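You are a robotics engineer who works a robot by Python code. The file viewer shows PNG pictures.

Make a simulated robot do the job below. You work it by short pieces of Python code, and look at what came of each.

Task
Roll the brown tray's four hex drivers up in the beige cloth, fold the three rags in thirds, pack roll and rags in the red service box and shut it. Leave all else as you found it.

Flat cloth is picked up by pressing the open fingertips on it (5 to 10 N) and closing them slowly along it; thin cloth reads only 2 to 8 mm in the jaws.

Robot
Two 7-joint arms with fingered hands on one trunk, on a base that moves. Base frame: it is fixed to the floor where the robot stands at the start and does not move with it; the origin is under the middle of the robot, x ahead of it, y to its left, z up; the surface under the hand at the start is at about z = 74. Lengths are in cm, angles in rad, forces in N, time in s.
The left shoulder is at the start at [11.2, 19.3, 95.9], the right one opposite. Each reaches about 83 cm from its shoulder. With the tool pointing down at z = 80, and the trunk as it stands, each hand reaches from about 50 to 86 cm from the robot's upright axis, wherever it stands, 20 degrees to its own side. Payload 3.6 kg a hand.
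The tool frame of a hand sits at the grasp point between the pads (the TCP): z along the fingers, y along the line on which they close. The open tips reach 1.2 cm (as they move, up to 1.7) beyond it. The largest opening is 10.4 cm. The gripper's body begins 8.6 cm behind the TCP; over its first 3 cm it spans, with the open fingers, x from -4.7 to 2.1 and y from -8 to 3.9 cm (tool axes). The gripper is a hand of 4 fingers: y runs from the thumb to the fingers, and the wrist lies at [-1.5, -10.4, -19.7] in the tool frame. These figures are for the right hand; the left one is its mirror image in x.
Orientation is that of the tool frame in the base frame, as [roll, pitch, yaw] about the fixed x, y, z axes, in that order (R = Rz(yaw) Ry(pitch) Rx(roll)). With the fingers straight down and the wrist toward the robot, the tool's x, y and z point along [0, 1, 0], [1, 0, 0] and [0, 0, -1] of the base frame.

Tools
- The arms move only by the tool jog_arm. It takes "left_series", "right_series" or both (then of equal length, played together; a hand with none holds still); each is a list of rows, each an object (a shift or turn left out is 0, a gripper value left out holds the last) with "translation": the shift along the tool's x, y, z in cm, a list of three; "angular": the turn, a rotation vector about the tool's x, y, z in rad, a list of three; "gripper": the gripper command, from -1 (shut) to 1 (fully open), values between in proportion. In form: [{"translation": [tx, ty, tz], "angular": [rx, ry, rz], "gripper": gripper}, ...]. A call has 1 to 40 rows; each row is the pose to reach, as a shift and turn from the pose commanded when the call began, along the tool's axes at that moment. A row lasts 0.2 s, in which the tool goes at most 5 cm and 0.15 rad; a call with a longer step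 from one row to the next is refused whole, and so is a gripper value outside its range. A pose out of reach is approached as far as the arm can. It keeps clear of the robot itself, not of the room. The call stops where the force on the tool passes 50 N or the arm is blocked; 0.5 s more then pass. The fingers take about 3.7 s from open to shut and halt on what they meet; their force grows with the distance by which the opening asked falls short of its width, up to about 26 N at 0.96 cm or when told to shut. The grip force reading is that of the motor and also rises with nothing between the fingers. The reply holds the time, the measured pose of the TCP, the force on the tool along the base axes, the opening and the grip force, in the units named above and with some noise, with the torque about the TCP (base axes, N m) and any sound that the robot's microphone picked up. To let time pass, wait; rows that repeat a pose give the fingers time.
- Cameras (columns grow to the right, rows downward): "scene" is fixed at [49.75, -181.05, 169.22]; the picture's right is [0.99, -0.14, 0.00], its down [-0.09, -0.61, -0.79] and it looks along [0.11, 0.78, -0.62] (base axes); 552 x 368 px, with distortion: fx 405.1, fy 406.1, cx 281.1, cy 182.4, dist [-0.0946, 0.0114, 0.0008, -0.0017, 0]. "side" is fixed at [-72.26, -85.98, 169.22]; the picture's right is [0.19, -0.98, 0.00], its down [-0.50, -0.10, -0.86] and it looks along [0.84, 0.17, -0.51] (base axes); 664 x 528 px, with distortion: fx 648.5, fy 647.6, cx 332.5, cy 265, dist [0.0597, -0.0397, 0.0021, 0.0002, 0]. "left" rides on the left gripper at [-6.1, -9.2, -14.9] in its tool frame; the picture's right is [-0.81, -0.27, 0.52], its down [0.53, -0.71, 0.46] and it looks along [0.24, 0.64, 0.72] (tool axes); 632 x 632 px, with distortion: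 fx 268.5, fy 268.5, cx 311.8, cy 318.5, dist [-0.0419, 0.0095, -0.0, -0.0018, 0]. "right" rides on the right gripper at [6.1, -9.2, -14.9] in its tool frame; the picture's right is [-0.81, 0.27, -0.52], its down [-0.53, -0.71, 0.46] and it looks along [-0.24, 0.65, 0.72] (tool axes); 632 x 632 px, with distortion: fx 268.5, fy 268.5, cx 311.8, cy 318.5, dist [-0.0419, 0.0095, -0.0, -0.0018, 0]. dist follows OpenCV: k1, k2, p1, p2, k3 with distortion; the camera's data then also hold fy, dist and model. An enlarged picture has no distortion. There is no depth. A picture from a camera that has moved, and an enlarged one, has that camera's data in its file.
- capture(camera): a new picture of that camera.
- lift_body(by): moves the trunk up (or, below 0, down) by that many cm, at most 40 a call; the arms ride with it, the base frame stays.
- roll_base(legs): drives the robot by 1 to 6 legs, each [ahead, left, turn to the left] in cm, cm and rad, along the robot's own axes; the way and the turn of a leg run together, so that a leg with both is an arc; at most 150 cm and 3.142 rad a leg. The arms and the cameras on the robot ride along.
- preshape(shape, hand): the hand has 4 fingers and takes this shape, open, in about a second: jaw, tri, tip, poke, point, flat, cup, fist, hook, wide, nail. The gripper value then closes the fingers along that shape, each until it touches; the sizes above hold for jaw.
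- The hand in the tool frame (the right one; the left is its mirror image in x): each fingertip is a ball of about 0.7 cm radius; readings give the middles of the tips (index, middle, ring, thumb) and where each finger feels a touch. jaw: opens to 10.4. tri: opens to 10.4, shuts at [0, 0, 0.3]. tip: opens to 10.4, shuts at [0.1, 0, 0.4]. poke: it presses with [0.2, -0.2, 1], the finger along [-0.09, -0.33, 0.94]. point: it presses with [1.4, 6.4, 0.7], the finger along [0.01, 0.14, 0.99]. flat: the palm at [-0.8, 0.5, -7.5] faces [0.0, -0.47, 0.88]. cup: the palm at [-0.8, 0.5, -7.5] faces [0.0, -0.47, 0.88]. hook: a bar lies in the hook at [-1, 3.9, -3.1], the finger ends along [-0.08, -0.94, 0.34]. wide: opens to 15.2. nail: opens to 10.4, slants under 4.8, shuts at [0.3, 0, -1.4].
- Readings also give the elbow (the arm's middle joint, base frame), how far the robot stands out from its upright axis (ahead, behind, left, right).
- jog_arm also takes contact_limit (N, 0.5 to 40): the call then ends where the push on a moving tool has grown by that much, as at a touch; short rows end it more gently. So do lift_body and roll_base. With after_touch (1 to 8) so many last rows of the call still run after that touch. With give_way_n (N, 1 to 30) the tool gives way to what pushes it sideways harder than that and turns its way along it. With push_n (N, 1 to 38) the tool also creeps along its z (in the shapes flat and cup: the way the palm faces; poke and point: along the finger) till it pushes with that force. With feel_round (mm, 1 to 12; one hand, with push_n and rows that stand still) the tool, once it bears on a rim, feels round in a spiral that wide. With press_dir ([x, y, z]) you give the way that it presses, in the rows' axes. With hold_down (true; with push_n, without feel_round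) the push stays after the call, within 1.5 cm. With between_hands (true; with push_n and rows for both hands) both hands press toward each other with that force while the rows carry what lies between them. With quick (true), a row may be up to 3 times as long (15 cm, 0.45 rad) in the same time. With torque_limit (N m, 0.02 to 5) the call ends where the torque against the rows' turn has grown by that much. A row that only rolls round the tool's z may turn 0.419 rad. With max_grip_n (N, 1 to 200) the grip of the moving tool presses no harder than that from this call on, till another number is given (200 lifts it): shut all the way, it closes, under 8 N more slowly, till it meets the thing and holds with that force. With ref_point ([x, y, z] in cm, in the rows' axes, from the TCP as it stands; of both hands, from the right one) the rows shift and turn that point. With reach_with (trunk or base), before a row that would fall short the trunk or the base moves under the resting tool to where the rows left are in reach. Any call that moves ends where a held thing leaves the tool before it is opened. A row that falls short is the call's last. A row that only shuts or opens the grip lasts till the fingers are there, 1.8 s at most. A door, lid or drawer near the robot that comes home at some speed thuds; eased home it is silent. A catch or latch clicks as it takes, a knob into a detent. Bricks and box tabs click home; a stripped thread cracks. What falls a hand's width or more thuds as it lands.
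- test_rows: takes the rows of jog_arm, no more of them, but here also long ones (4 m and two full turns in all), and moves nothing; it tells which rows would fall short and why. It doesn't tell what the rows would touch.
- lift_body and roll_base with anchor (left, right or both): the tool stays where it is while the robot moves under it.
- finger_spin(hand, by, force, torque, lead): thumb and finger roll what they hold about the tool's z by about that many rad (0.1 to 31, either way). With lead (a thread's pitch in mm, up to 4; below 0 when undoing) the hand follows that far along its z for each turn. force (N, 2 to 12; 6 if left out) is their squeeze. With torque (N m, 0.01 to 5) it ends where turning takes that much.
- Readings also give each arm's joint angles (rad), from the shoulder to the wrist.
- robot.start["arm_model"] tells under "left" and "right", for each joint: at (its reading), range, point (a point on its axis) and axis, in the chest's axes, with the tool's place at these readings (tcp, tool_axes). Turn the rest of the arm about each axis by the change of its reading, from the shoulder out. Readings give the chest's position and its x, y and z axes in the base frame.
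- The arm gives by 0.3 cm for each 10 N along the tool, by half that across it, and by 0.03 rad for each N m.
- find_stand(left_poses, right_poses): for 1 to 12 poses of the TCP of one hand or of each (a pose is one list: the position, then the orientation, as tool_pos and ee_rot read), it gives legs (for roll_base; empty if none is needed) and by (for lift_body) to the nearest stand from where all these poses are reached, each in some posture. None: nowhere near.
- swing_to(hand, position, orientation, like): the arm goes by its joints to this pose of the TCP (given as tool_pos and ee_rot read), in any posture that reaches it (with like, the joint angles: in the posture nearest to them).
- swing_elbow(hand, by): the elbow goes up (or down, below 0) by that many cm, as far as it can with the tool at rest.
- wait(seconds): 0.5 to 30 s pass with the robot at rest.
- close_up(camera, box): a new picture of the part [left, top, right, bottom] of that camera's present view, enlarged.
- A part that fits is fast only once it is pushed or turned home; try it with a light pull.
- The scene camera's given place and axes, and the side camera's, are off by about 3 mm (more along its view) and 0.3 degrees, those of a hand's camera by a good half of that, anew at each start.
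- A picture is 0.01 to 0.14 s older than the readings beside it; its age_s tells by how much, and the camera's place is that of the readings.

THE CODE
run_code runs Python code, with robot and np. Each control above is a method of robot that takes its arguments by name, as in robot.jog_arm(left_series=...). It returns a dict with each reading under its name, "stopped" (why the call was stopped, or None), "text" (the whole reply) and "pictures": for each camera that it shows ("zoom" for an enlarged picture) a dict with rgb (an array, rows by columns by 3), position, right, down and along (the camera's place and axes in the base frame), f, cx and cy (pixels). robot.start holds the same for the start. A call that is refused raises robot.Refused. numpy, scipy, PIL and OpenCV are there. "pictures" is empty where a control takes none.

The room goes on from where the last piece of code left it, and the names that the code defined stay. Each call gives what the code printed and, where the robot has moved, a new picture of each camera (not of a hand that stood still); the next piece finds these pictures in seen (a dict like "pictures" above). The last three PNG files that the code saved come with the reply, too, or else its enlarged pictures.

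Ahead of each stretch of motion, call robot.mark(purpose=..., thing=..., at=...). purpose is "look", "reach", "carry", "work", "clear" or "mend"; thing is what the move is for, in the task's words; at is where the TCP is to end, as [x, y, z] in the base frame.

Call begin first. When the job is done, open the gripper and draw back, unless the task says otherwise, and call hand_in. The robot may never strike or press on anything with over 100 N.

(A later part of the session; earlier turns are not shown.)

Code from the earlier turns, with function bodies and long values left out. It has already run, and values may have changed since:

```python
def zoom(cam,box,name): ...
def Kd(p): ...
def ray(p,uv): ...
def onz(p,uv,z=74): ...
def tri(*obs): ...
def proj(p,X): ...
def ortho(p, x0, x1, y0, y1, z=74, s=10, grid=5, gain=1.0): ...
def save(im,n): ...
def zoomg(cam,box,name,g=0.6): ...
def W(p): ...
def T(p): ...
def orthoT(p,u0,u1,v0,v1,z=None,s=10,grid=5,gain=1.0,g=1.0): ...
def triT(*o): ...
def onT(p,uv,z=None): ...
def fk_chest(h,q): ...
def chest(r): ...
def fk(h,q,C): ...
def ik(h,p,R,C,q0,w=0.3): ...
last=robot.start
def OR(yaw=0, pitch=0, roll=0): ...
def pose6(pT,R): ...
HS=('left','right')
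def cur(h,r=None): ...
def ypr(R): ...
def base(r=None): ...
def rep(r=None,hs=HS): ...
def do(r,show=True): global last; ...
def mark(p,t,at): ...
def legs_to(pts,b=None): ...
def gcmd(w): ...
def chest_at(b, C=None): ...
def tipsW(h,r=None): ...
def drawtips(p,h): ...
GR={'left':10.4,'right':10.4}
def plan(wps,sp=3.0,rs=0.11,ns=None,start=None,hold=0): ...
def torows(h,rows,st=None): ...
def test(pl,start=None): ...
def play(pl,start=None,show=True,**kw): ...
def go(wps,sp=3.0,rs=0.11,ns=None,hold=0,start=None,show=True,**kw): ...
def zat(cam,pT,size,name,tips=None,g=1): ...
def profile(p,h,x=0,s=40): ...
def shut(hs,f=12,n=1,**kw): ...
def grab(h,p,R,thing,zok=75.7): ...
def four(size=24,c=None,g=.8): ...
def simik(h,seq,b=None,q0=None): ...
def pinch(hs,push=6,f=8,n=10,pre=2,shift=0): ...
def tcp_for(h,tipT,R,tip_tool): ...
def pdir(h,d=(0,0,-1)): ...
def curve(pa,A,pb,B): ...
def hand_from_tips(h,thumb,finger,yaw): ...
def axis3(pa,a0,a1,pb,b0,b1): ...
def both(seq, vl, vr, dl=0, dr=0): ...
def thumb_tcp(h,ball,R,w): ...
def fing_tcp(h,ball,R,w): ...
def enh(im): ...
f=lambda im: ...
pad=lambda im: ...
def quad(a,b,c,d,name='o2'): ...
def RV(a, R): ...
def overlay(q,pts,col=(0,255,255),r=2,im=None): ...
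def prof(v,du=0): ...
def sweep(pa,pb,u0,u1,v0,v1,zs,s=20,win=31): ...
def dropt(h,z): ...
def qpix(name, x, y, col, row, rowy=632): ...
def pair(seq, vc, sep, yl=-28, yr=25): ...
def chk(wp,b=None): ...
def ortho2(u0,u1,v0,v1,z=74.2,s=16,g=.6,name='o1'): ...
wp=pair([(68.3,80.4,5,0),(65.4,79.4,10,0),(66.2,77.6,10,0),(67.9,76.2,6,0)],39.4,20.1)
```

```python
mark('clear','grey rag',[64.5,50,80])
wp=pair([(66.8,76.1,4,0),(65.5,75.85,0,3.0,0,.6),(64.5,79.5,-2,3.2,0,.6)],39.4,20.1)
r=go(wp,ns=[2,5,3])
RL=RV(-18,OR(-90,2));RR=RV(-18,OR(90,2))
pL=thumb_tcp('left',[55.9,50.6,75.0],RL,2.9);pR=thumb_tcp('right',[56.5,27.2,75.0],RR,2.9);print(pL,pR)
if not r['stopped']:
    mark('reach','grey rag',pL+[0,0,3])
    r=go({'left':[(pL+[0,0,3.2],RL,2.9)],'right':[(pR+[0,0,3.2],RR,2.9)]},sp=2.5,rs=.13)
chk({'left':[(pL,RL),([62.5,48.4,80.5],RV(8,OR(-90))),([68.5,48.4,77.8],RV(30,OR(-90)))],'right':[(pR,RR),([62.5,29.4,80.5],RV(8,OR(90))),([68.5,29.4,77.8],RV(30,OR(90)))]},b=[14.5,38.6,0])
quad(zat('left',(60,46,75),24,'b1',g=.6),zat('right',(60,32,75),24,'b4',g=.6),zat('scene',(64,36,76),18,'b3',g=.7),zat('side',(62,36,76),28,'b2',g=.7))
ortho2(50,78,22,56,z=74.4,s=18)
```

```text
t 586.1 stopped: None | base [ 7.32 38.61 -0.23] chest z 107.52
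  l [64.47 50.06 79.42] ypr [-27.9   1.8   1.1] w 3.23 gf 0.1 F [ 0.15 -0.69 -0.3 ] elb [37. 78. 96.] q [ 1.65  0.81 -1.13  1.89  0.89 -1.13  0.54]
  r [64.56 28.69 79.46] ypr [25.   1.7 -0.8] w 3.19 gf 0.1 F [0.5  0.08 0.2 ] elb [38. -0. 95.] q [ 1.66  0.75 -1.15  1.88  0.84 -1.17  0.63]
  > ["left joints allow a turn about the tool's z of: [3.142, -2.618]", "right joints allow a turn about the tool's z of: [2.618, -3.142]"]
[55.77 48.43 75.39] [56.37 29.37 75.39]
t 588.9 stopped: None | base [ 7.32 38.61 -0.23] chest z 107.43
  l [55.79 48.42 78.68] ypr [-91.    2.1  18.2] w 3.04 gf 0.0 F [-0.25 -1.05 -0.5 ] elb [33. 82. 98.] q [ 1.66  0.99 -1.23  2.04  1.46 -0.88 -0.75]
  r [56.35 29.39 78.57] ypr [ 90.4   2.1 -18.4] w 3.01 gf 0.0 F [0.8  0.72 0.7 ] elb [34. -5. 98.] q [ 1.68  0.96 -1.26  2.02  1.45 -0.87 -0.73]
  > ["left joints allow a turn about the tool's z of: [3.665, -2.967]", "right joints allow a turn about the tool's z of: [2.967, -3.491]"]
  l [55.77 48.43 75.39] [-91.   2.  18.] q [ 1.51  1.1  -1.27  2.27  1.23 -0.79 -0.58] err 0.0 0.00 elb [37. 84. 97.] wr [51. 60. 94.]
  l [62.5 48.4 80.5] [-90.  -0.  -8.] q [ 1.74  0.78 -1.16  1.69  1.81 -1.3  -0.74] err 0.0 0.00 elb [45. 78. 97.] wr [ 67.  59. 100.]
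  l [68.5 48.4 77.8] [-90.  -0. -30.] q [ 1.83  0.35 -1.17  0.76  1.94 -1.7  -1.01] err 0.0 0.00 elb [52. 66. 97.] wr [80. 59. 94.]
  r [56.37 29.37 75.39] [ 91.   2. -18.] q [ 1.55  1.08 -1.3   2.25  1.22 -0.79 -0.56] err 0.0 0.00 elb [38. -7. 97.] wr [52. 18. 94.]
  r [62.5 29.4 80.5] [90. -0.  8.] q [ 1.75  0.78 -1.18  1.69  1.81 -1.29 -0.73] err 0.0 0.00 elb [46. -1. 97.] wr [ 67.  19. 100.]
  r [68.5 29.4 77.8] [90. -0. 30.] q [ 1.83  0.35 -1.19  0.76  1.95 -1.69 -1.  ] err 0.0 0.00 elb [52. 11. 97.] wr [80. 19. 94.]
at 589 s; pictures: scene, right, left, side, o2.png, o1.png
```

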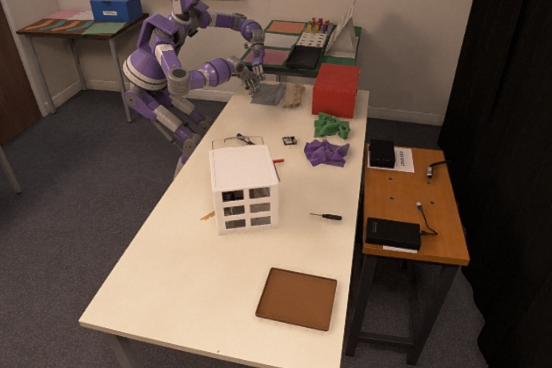

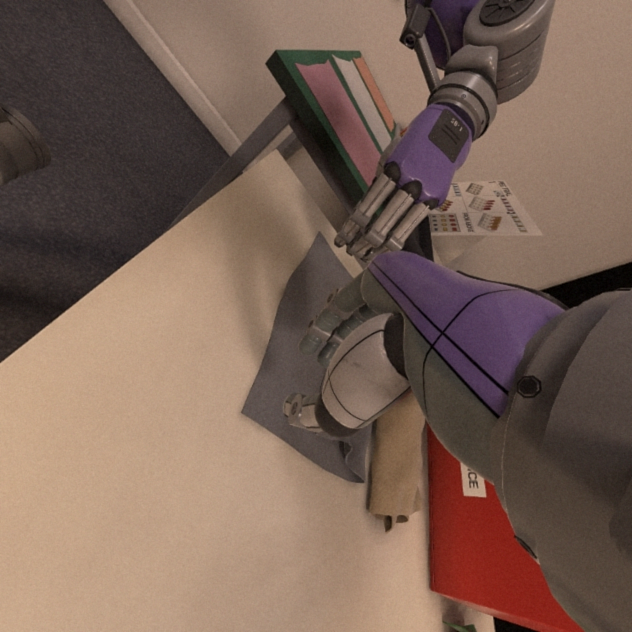

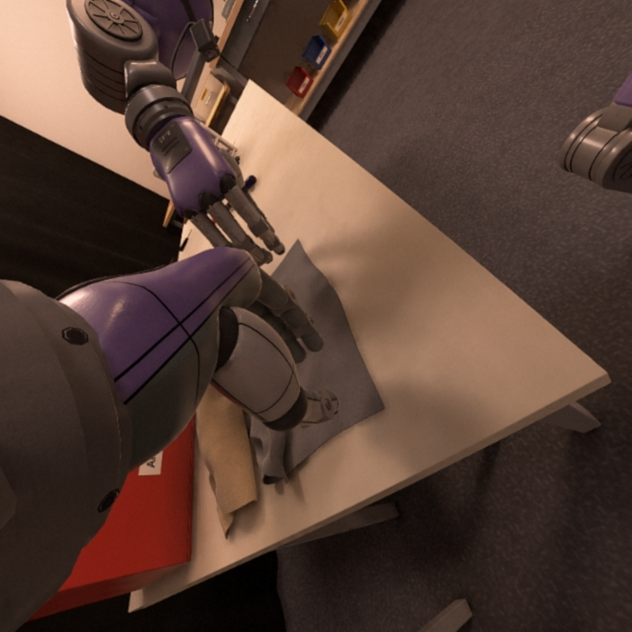

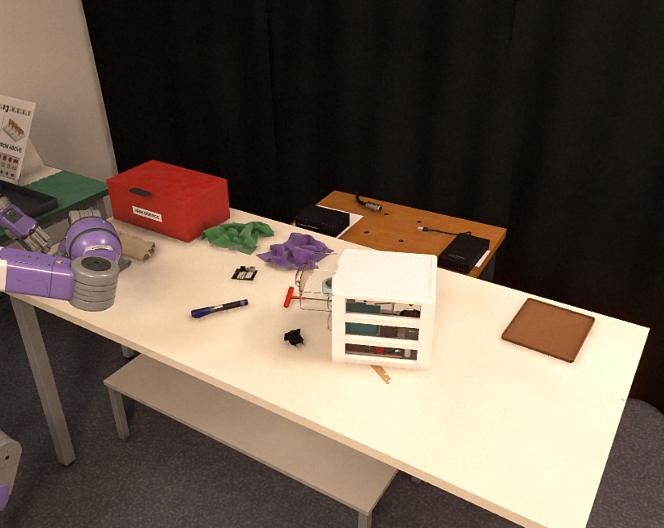

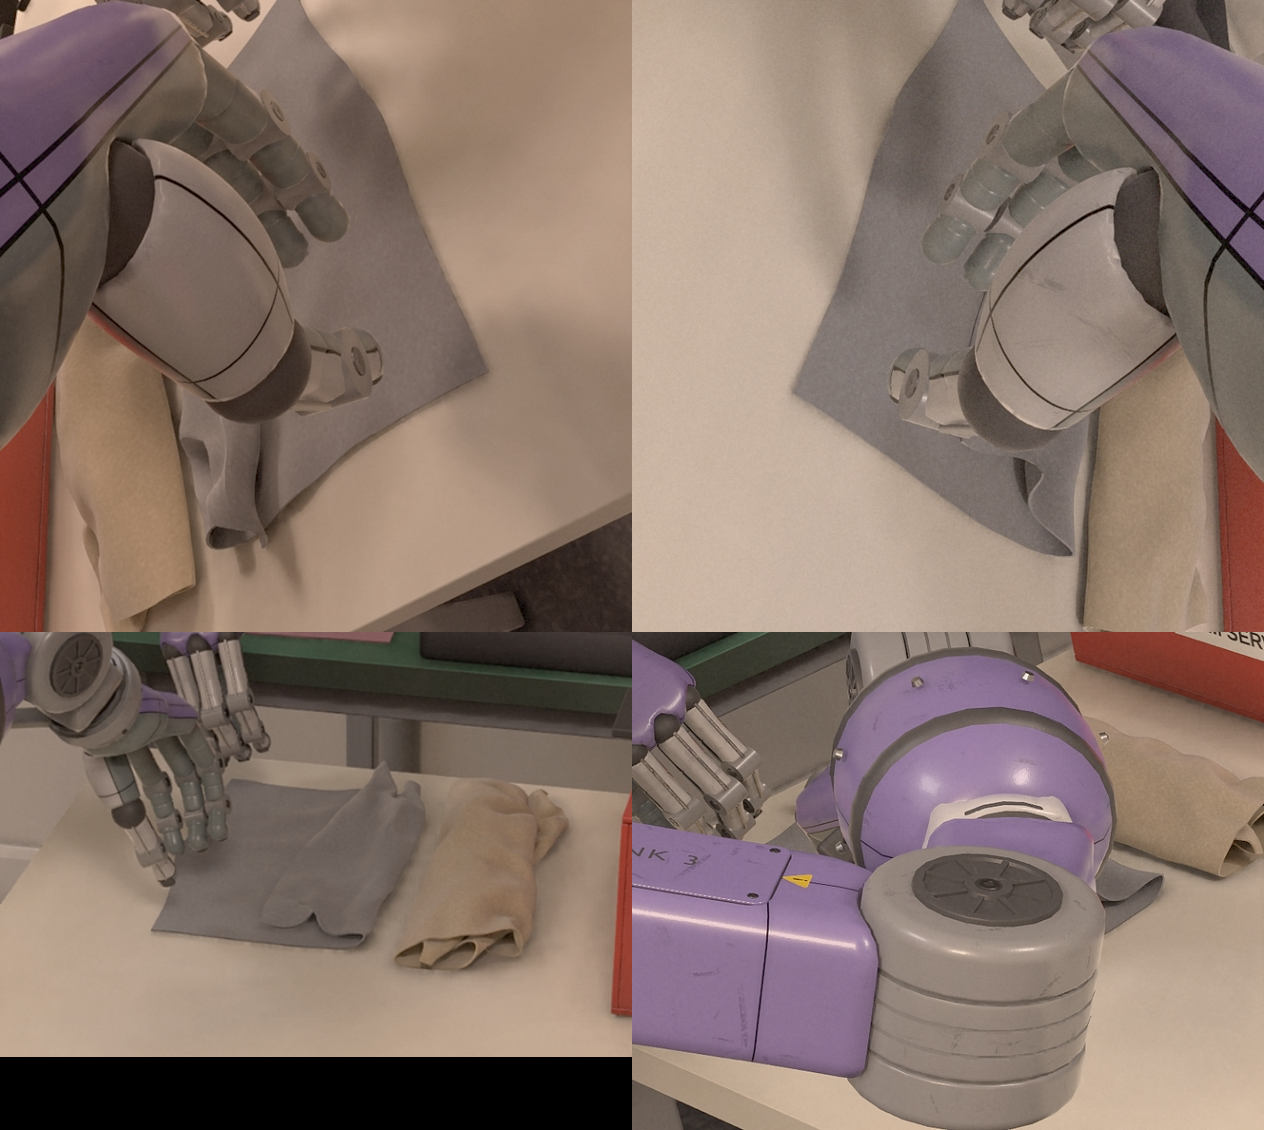

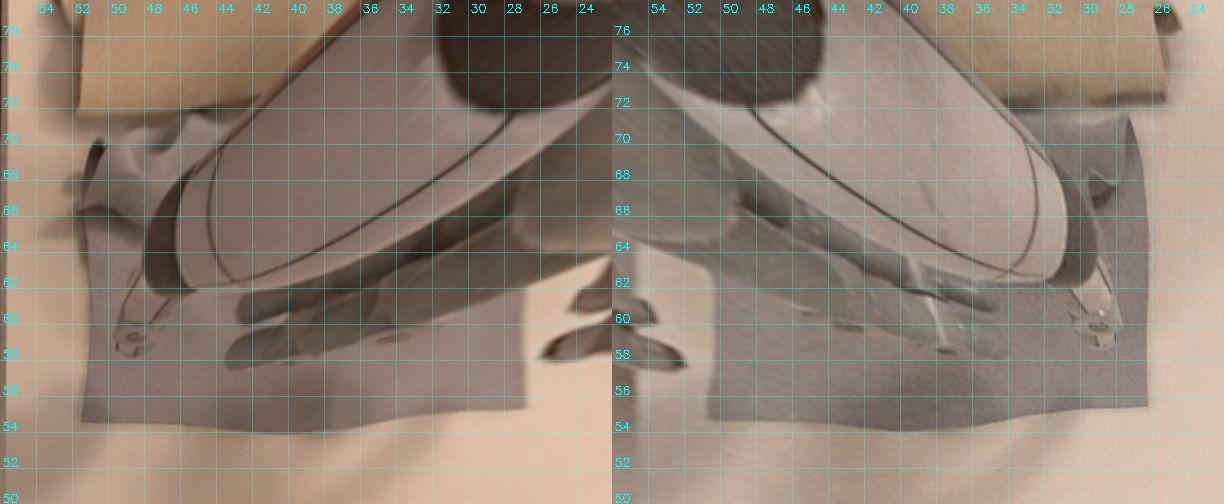

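```python
a=zat('left',(67,49.5,75),9,'b1',g=.55);b=zat('scene',(67,49,75),9,'b3',g=.6);c=zat('side',(66,49,75),12,'b2',g=.6);d=zat('right',(67,29,75),10,'b4',g=.55)
quad(a,d,b,c)
s=zat('scene',(63,39,75),18,'c1',g=.6);save(orthoT(s,50,76,22,56,74.4,20,2,g=.6),'o1')
```

```text
at 589 s; pictures: o2.png, o1.png
```

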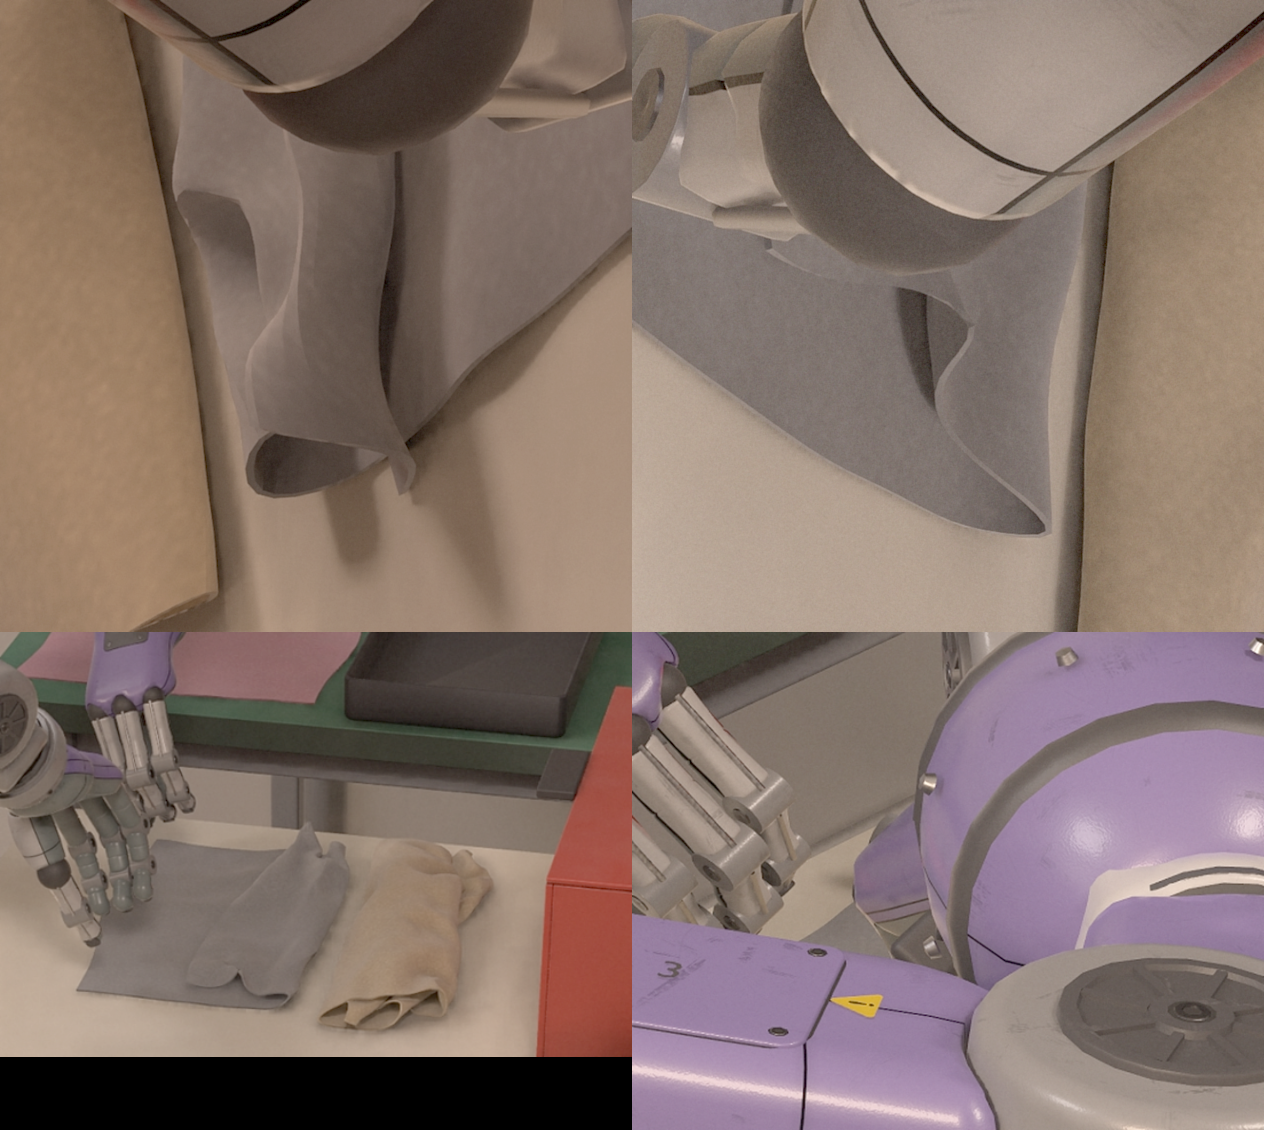

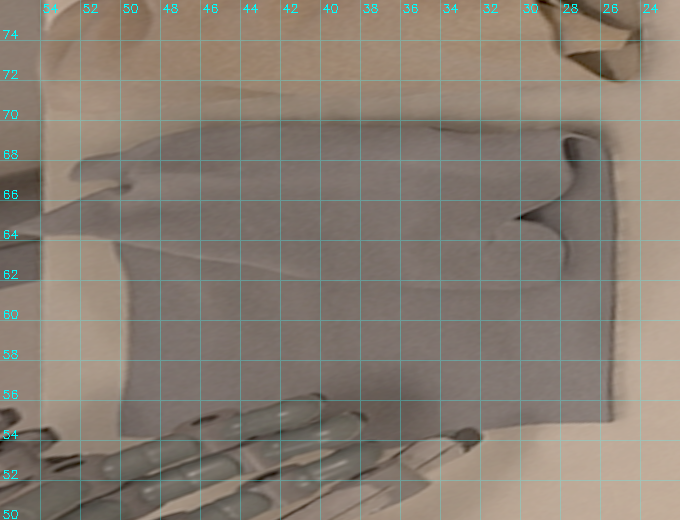

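```python
mark('reach','grey rag',[55.7,48.4,75.4])
r=do(robot.roll_base(legs=[[7,0,0]],anchor='both'))
pL=thumb_tcp('left',[55.9,50.7,75.05],RL,2.9);pR=thumb_tcp('right',[56.6,27.1,75.05],RR,2.9)
r=go({'left':[(pL,RL,2.9)],'right':[(pR,RR,2.9)]},ns=[4],contact_limit=5)
print(T(tipsW('left')),T(tipsW('right')))
quad(zat('left',(56,49,74.5),10,'b1',g=.55),zat('right',(56.5,29,74.5),10,'b4',g=.55),zat('scene',(58,30,75),12,'b3',g=.7),zat('right',(56,48,75),12,'b2',g=.6))
```

```text
t 591.0 stopped: None | base [13.74 38.4  -0.06] chest z 107.43
  l [55.66 48.4  78.59] ypr [-90.9   2.1  18.1] w 3.04 gf 0.0 F [-0.07 -0.67  0.1 ] elb [37. 85. 98.] q [ 1.57  1.12 -1.23  2.31  1.31 -0.84 -0.57]
  r [56.17 29.33 78.57] ypr [ 90.8   2.1 -18.3] w 3.01 gf 0.0 F [0.64 0.88 0.9 ] elb [37. -7. 98.] q [ 1.61  1.08 -1.26  2.29  1.29 -0.84 -0.55]
t 592.7 stopped: None | base [13.75 38.39 -0.06] chest z 107.43
  l [55.76 48.52 75.38] ypr [-91.    2.1  18.1] w 3.04 gf 0.0 F [ 0.06 -0.73  1.  ] elb [36. 84. 97.] q [ 1.51  1.11 -1.26  2.26  1.25 -0.78 -0.61]
  r [56.54 29.25 75.42] ypr [ 90.8   2.1 -18.3] w 3.01 gf 0.1 F [0.41 0.9  1.  ] elb [37. -7. 97.] q [ 1.54  1.07 -1.29  2.23  1.24 -0.79 -0.59]
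  > ["left joints allow a turn about the tool's z of: [4.014, -1.047]", "right joints allow a turn about the tool's z of: [3.142, -4.014]"]
[[55.32 46.29 74.89]
 [56.95 46.31 75.4 ]
 [58.24 46.35 76.29]
 [55.85 50.85 75.02]] [[56.11 31.42 74.88]
 [57.66 31.48 75.48]
 [59.17 31.44 76.41]
 [56.67 27.01 75.04]]
at 593 s; pictures: scene, right, left, side, o2.png
```

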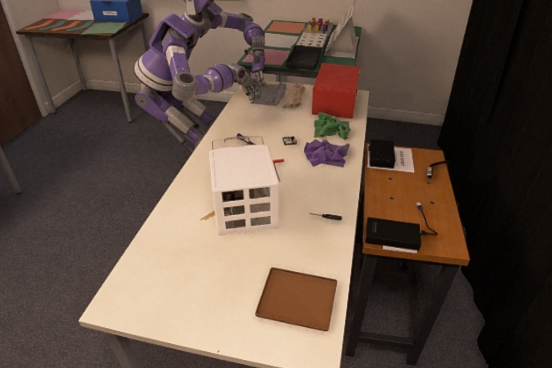

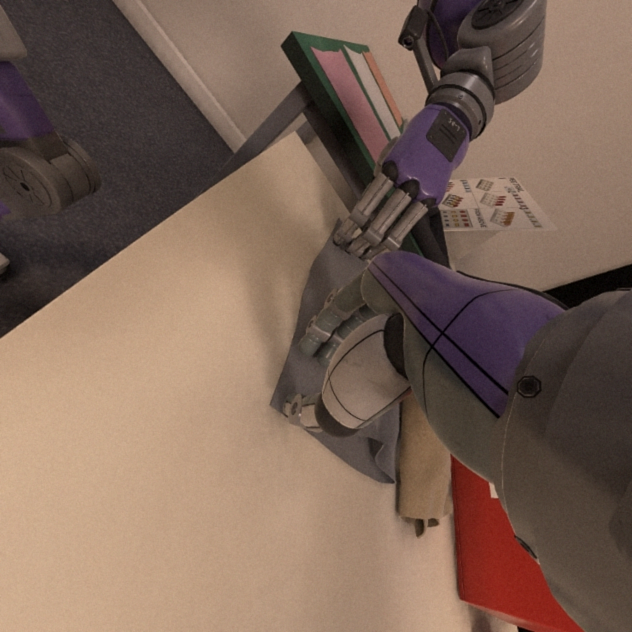

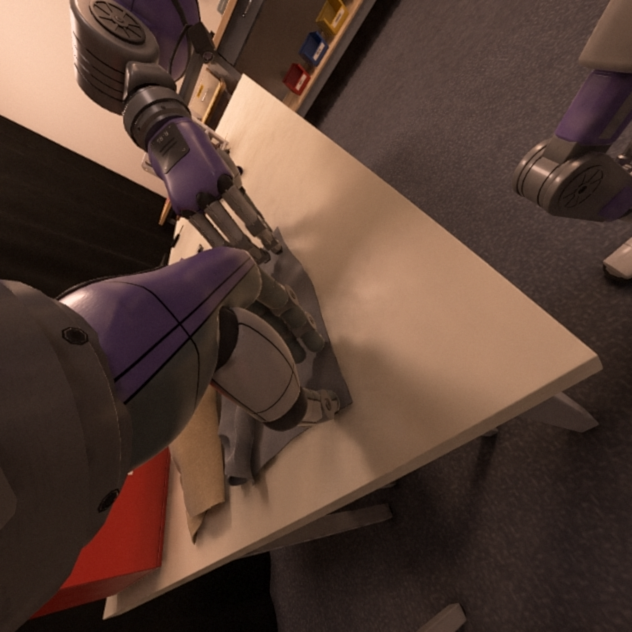

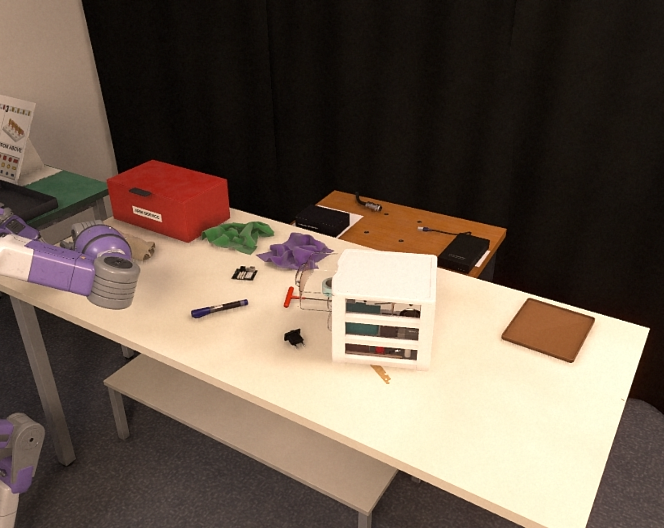

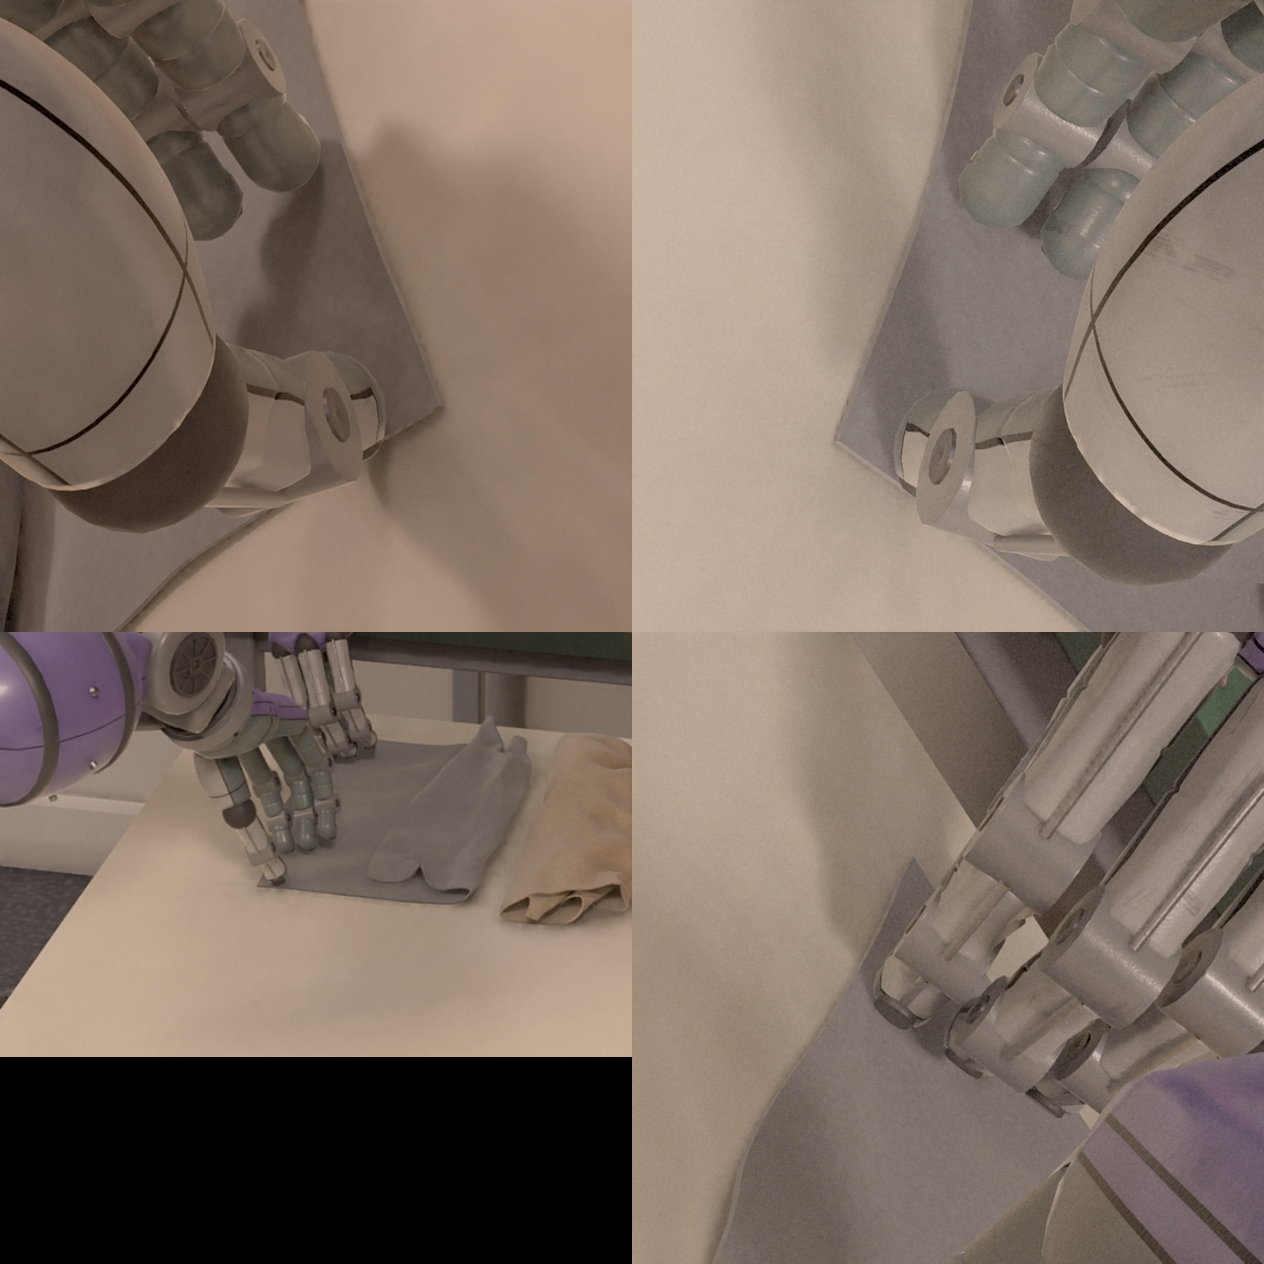

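```python
def pinch2(hs,push=5,f=8,n=8,pre=2,shift=0,dp=0):
    ser={}
    for h in hs:
        w=GR[h];sh=shift[h] if isinstance(shift,dict) else shift;an=[-np.radians(dp),0,0]
        ser[h+'_series']=[{'angular':an}]*pre+[{'gripper':gcmd(w*(1-(i+1)/n)),'translation':[0,sh*(i+1)/n,0],'angular':an} for i in range(n)]+[{'gripper':-1,'translation':[0,sh,0],'angular':an}]
    r=robot.jog_arm(**ser,push_n=push,max_grip_n=f);do(r,False)
    for h in hs: GR[h]=0
    rep(last,hs);return r
r=pinch2(HS,shift=1.2,dp=1.5)
pl_,Rl_=cur('left');pr_,Rr_=cur('right')
mark('work','grey rag',[57.5,pl_[1],78.3])
r=go({'left':[(pl_+[0,0,.5],Rl_,0),([57.5,pl_[1],78.3],RV(-10,OR(-90,2)),0)],'right':[(pr_+[0,0,.5],Rr_,0),([58.1,pr_[1],78.2],RV(-10,OR(90,2)),0)]},ns=[2,3],max_grip_n=12)
quad(zat('left',(58,48,77),14,'b1',g=.55),zat('right',(58,30,77),14,'b4',g=.55),zat('scene',(61,34,76),16,'b3',g=.7),zat('side',(58,40,76),26,'b2',g=.6))
```

```text
t 595.4 stopped: None | base [13.75 38.39 -0.06] chest z 107.43
  l [55.83 47.31 75.25] ypr [-90.9   3.4  17.9] w 1.03 gf 7.9 F [-0.41 -0.05  4.5 ] elb [37. 84. 96.] q [ 1.5   1.07 -1.26  2.25  1.23 -0.77 -0.58]
  r [56.55 30.51 75.25] ypr [ 90.9   3.5 -18.2] w 1.12 gf 8.0 F [-0.46  0.36  6.7 ] elb [38. -6. 96.] q [ 1.53  1.03 -1.29  2.22  1.23 -0.77 -0.58]
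  > ['left_touch: [[-0.88, 0.92, 1.03], -, -, -]', 'right_touch: [[1.04, 0.83, 1.06], -, -, -]', "left joints allow a turn about the tool's z of: [4.014, -2.967]", "right joints allow a turn about the tool's z of: [2.967, -4.014]"]
t 596.9 stopped: None | base [13.75 38.39 -0.06] chest z 107.43
  l [57.59 47.3  78.13] ypr [-90.7   1.8  10.1] w 0.29 gf 5.5 F [-0.7  -0.69  0.  ] elb [40. 82. 97.] q [ 1.62  1.   -1.22  2.14  1.48 -0.95 -0.62]
  r [58.12 30.53 78.02] ypr [90.7  1.7 -9.9] w 0.38 gf 5.8 F [0.27 0.42 0.4 ] elb [40. -5. 97.] q [ 1.65  0.96 -1.25  2.1   1.48 -0.95 -0.61]
  > ["left joints allow a turn about the tool's z of: [3.316, -1.92]", "right joints allow a turn about the tool's z of: [1.92, -3.142]"]
at 600 s; pictures: scene, right, left, side, o2.png
```

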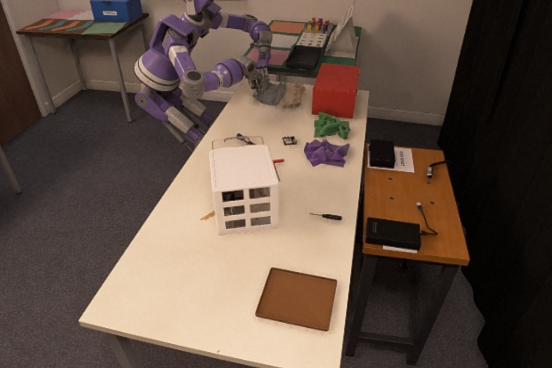

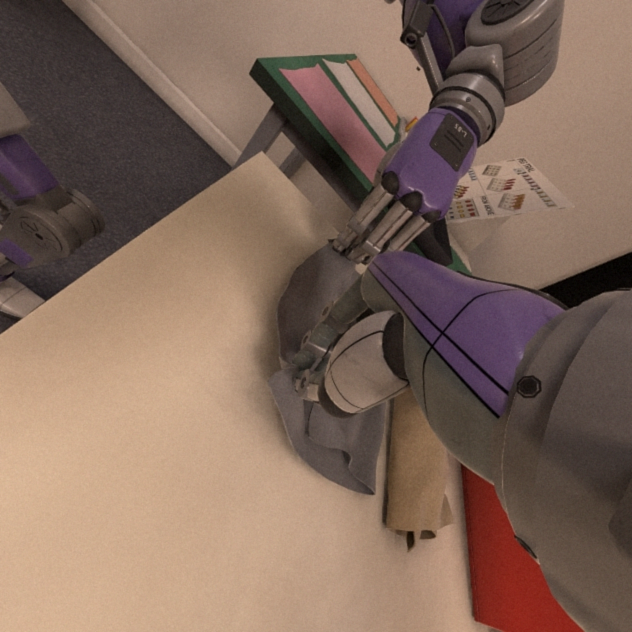

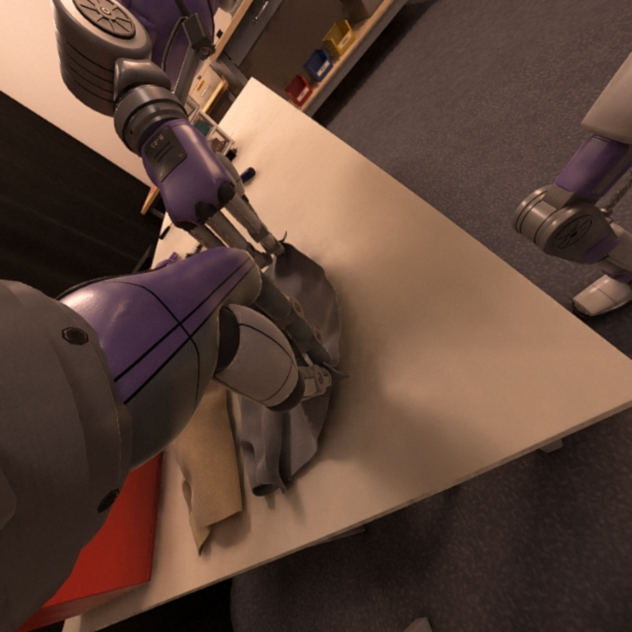

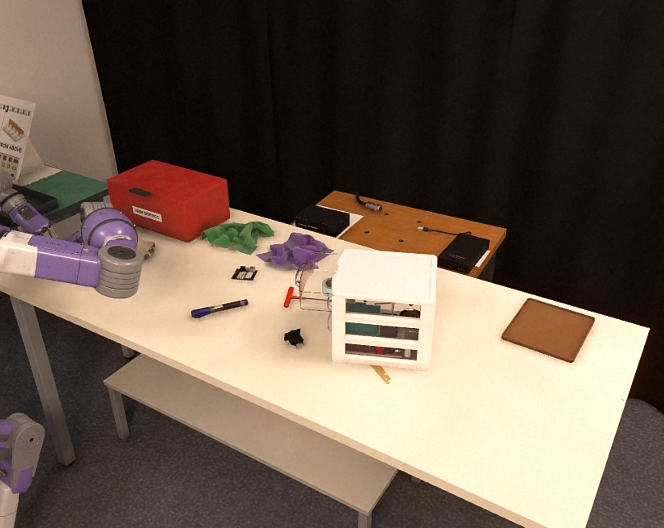

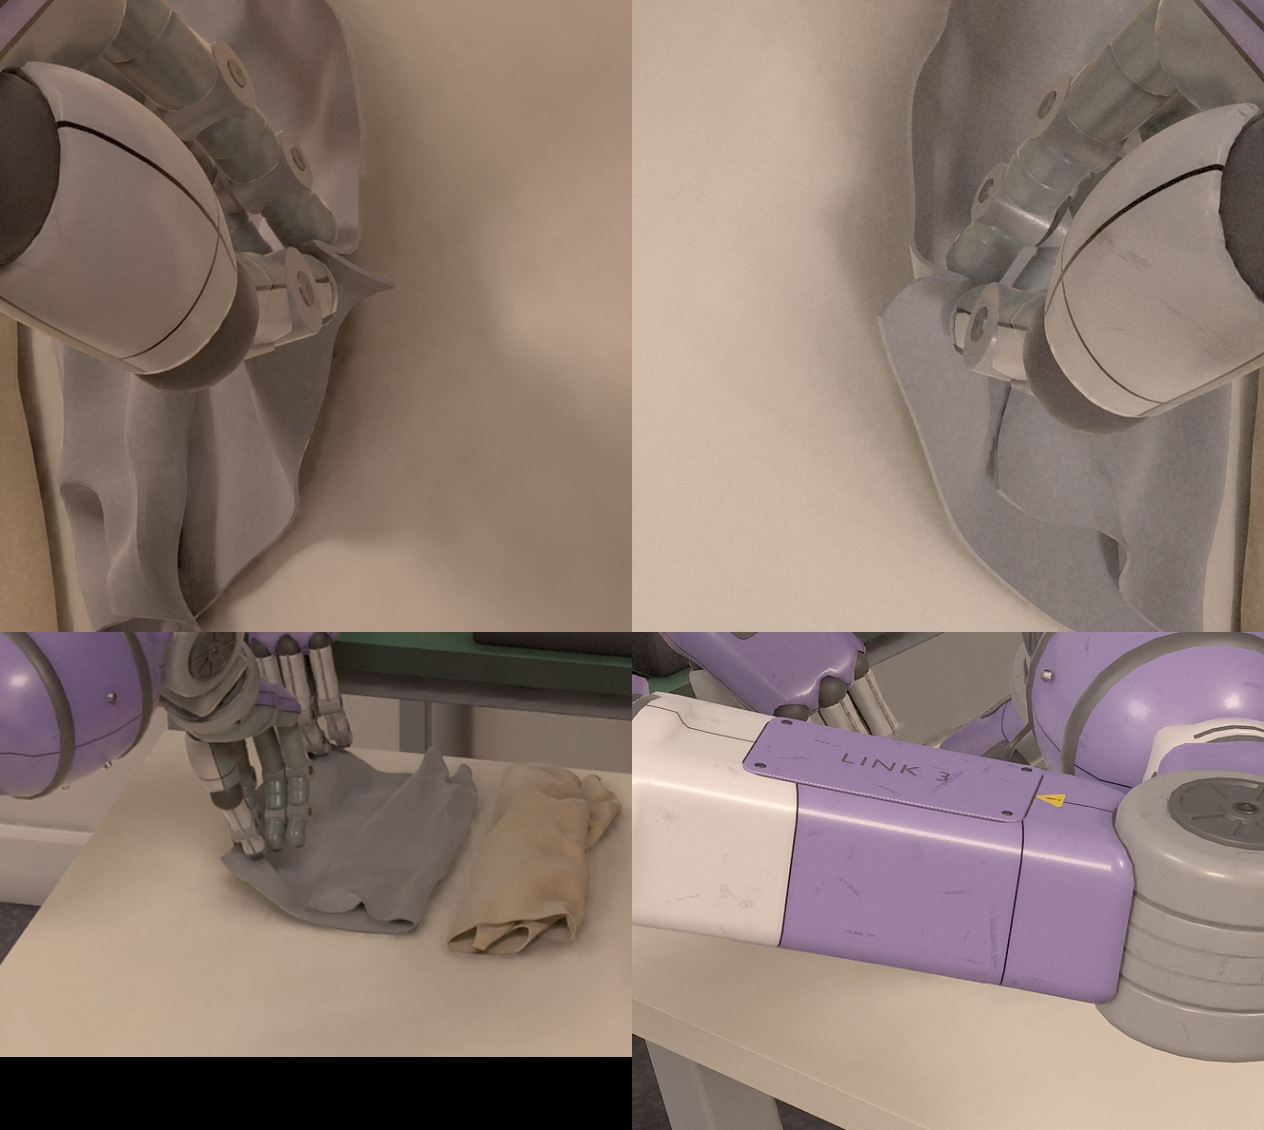

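```python
wp=pair([(59.8,79.9,0,0,0,.2),(62.8,80.4,12,0,0,.45),(65.5,79.3,25,0,0,.6),(66.6,77.9,33,0,0,.6)],38.9,16.8,-90,90)
mark('work','grey rag',wp['left'][-1][0])
r=go(wp,sp=1.3,rs=.09,max_grip_n=12)
quad(zat('left',(66,46,76),18,'b1',g=.55),zat('right',(66,32,76),18,'b4',g=.55),zat('scene',(66,34,76),14,'b3',g=.7),zat('side',(64,36,76),22,'b2',g=.6))
ortho2(54,76,22,56,z=74.6,s=18)
```

```text
t 601.4 stopped: stopped in row 1 (right hand): the held thing left the tool; the commanded pose is now the measured one | base [13.75 38.39 -0.06] chest z 107.43
  l [57.81 47.27 78.33] ypr [-90.6   1.5   9. ] w 0.28 gf 5.4 F [ 0.06 -0.73 -0.4 ] elb [40. 82. 97.] q [ 1.63  0.99 -1.22  2.12  1.5  -0.98 -0.62]
  r [58.33 30.53 78.34] ypr [90.5  1.5 -8.9] w 0.0 gf 12.0 F [0.46 0.49 0.5 ] elb [41. -4. 97.] q [ 1.66  0.95 -1.25  2.09  1.5  -0.97 -0.62]
  > ["left joints allow a turn about the tool's z of: [3.142, -1.92]", "right joints allow a turn about the tool's z of: [1.92, -3.142]", 'stopped in row 1 (right hand): the held thing left the tool; the commanded pose is now the measured one']
at 602 s; pictures: scene, right, side, o2.png, o1.png
```

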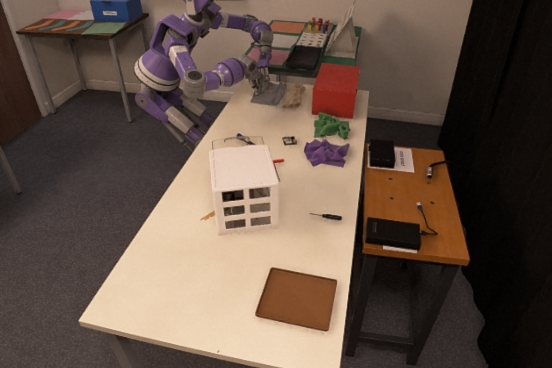

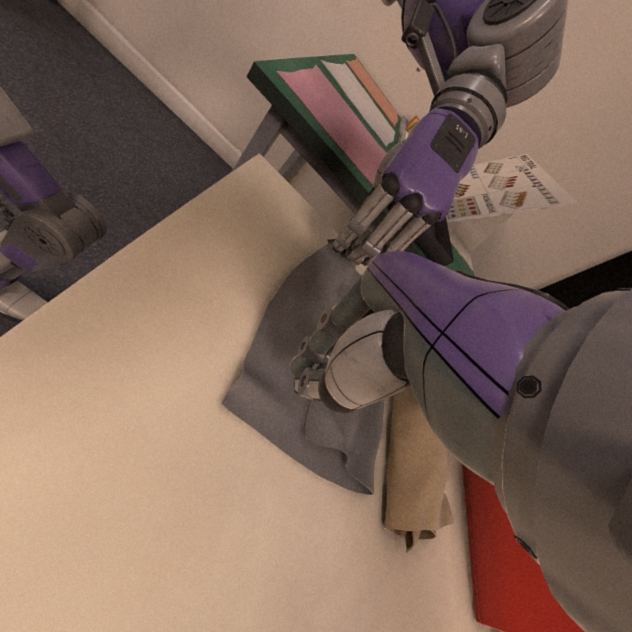

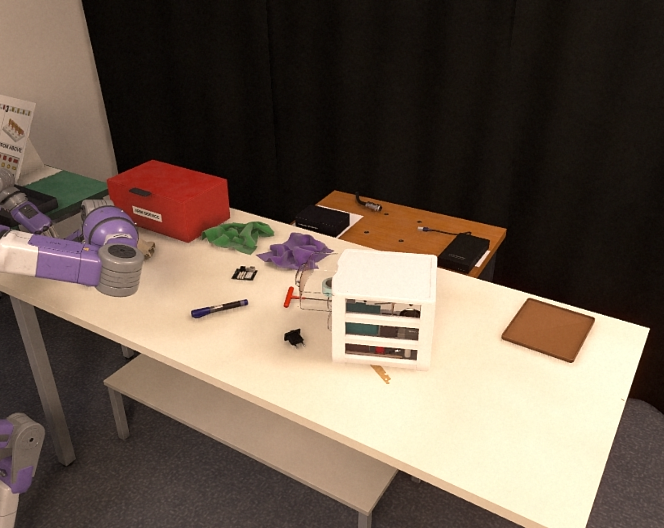

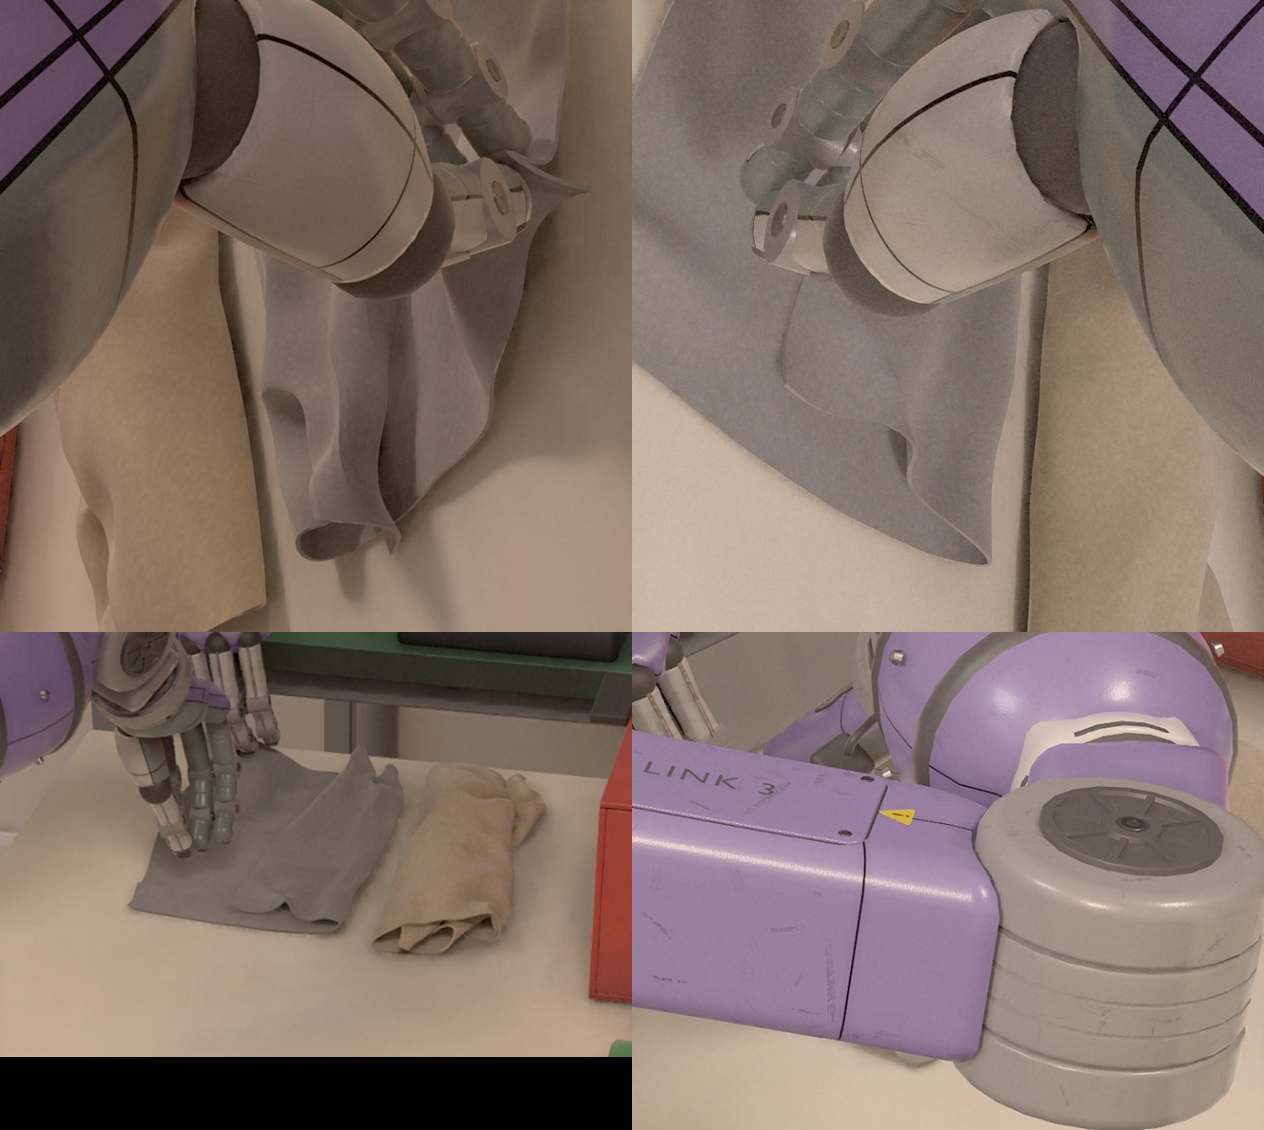

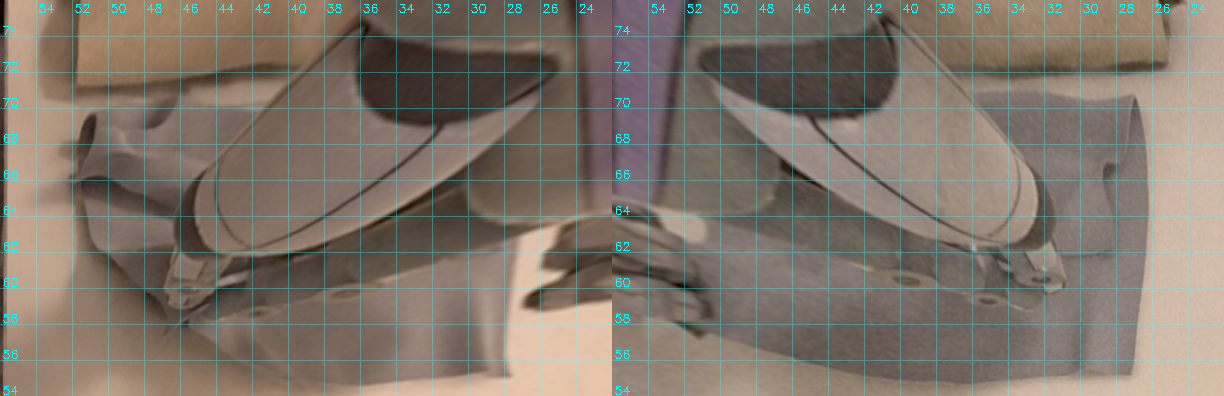

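```python
RL=RV(-4,OR(-90,1));RR=RV(-4,OR(90,1))
mark('mend','grey rag',[56.1,48.2,77.3])
r=go({'left':[([56.9,47.9,77.8],RV(-6,OR(-90,1)),2.2),([56.1,48.2,77.3],RL,3.4)],'right':[([57.2,30.2,77.9],RV(-6,OR(90,1)),2.2),([56.4,30.0,77.3],RR,3.4)]},ns=[4,3])
ortho2(50,72,22,56,z=74.2,s=18)
qs=[zat('left',(56,49,74.5),12,'b1',g=.55),zat('right',(56.5,29,74.5),12,'b4',g=.55)]
quad({'im':overlay(qs[0],dropt('left',74.2),r=3)},{'im':overlay(qs[1],dropt('right',74.2),r=3)},zat('scene',(60,36,75),14,'b3',g=.7),zat('right',(56,48,75),12,'b2',g=.6))
```

```text
t 603.9 stopped: None | base [13.75 38.39 -0.06] chest z 107.43
  l [56.05 48.23 77.28] ypr [-90.1   1.1   4.1] w 3.35 gf 0.1 F [ 0.31 -0.84  0.2 ] elb [39. 83. 97.] q [ 1.61  1.01 -1.22  2.11  1.56 -1.   -0.63]
  r [56.35 30.02 77.29] ypr [90.   0.9 -4.1] w 3.41 gf 0.0 F [0.36 0.46 0.5 ] elb [40. -5. 97.] q [ 1.64  0.96 -1.25  2.1   1.54 -1.   -0.6 ]
  > ["left joints allow a turn about the tool's z of: [3.142, -1.92]", "right joints allow a turn about the tool's z of: [1.92, -3.142]"]
at 604 s; pictures: scene, right, left, side, o1.png, o2.png
```

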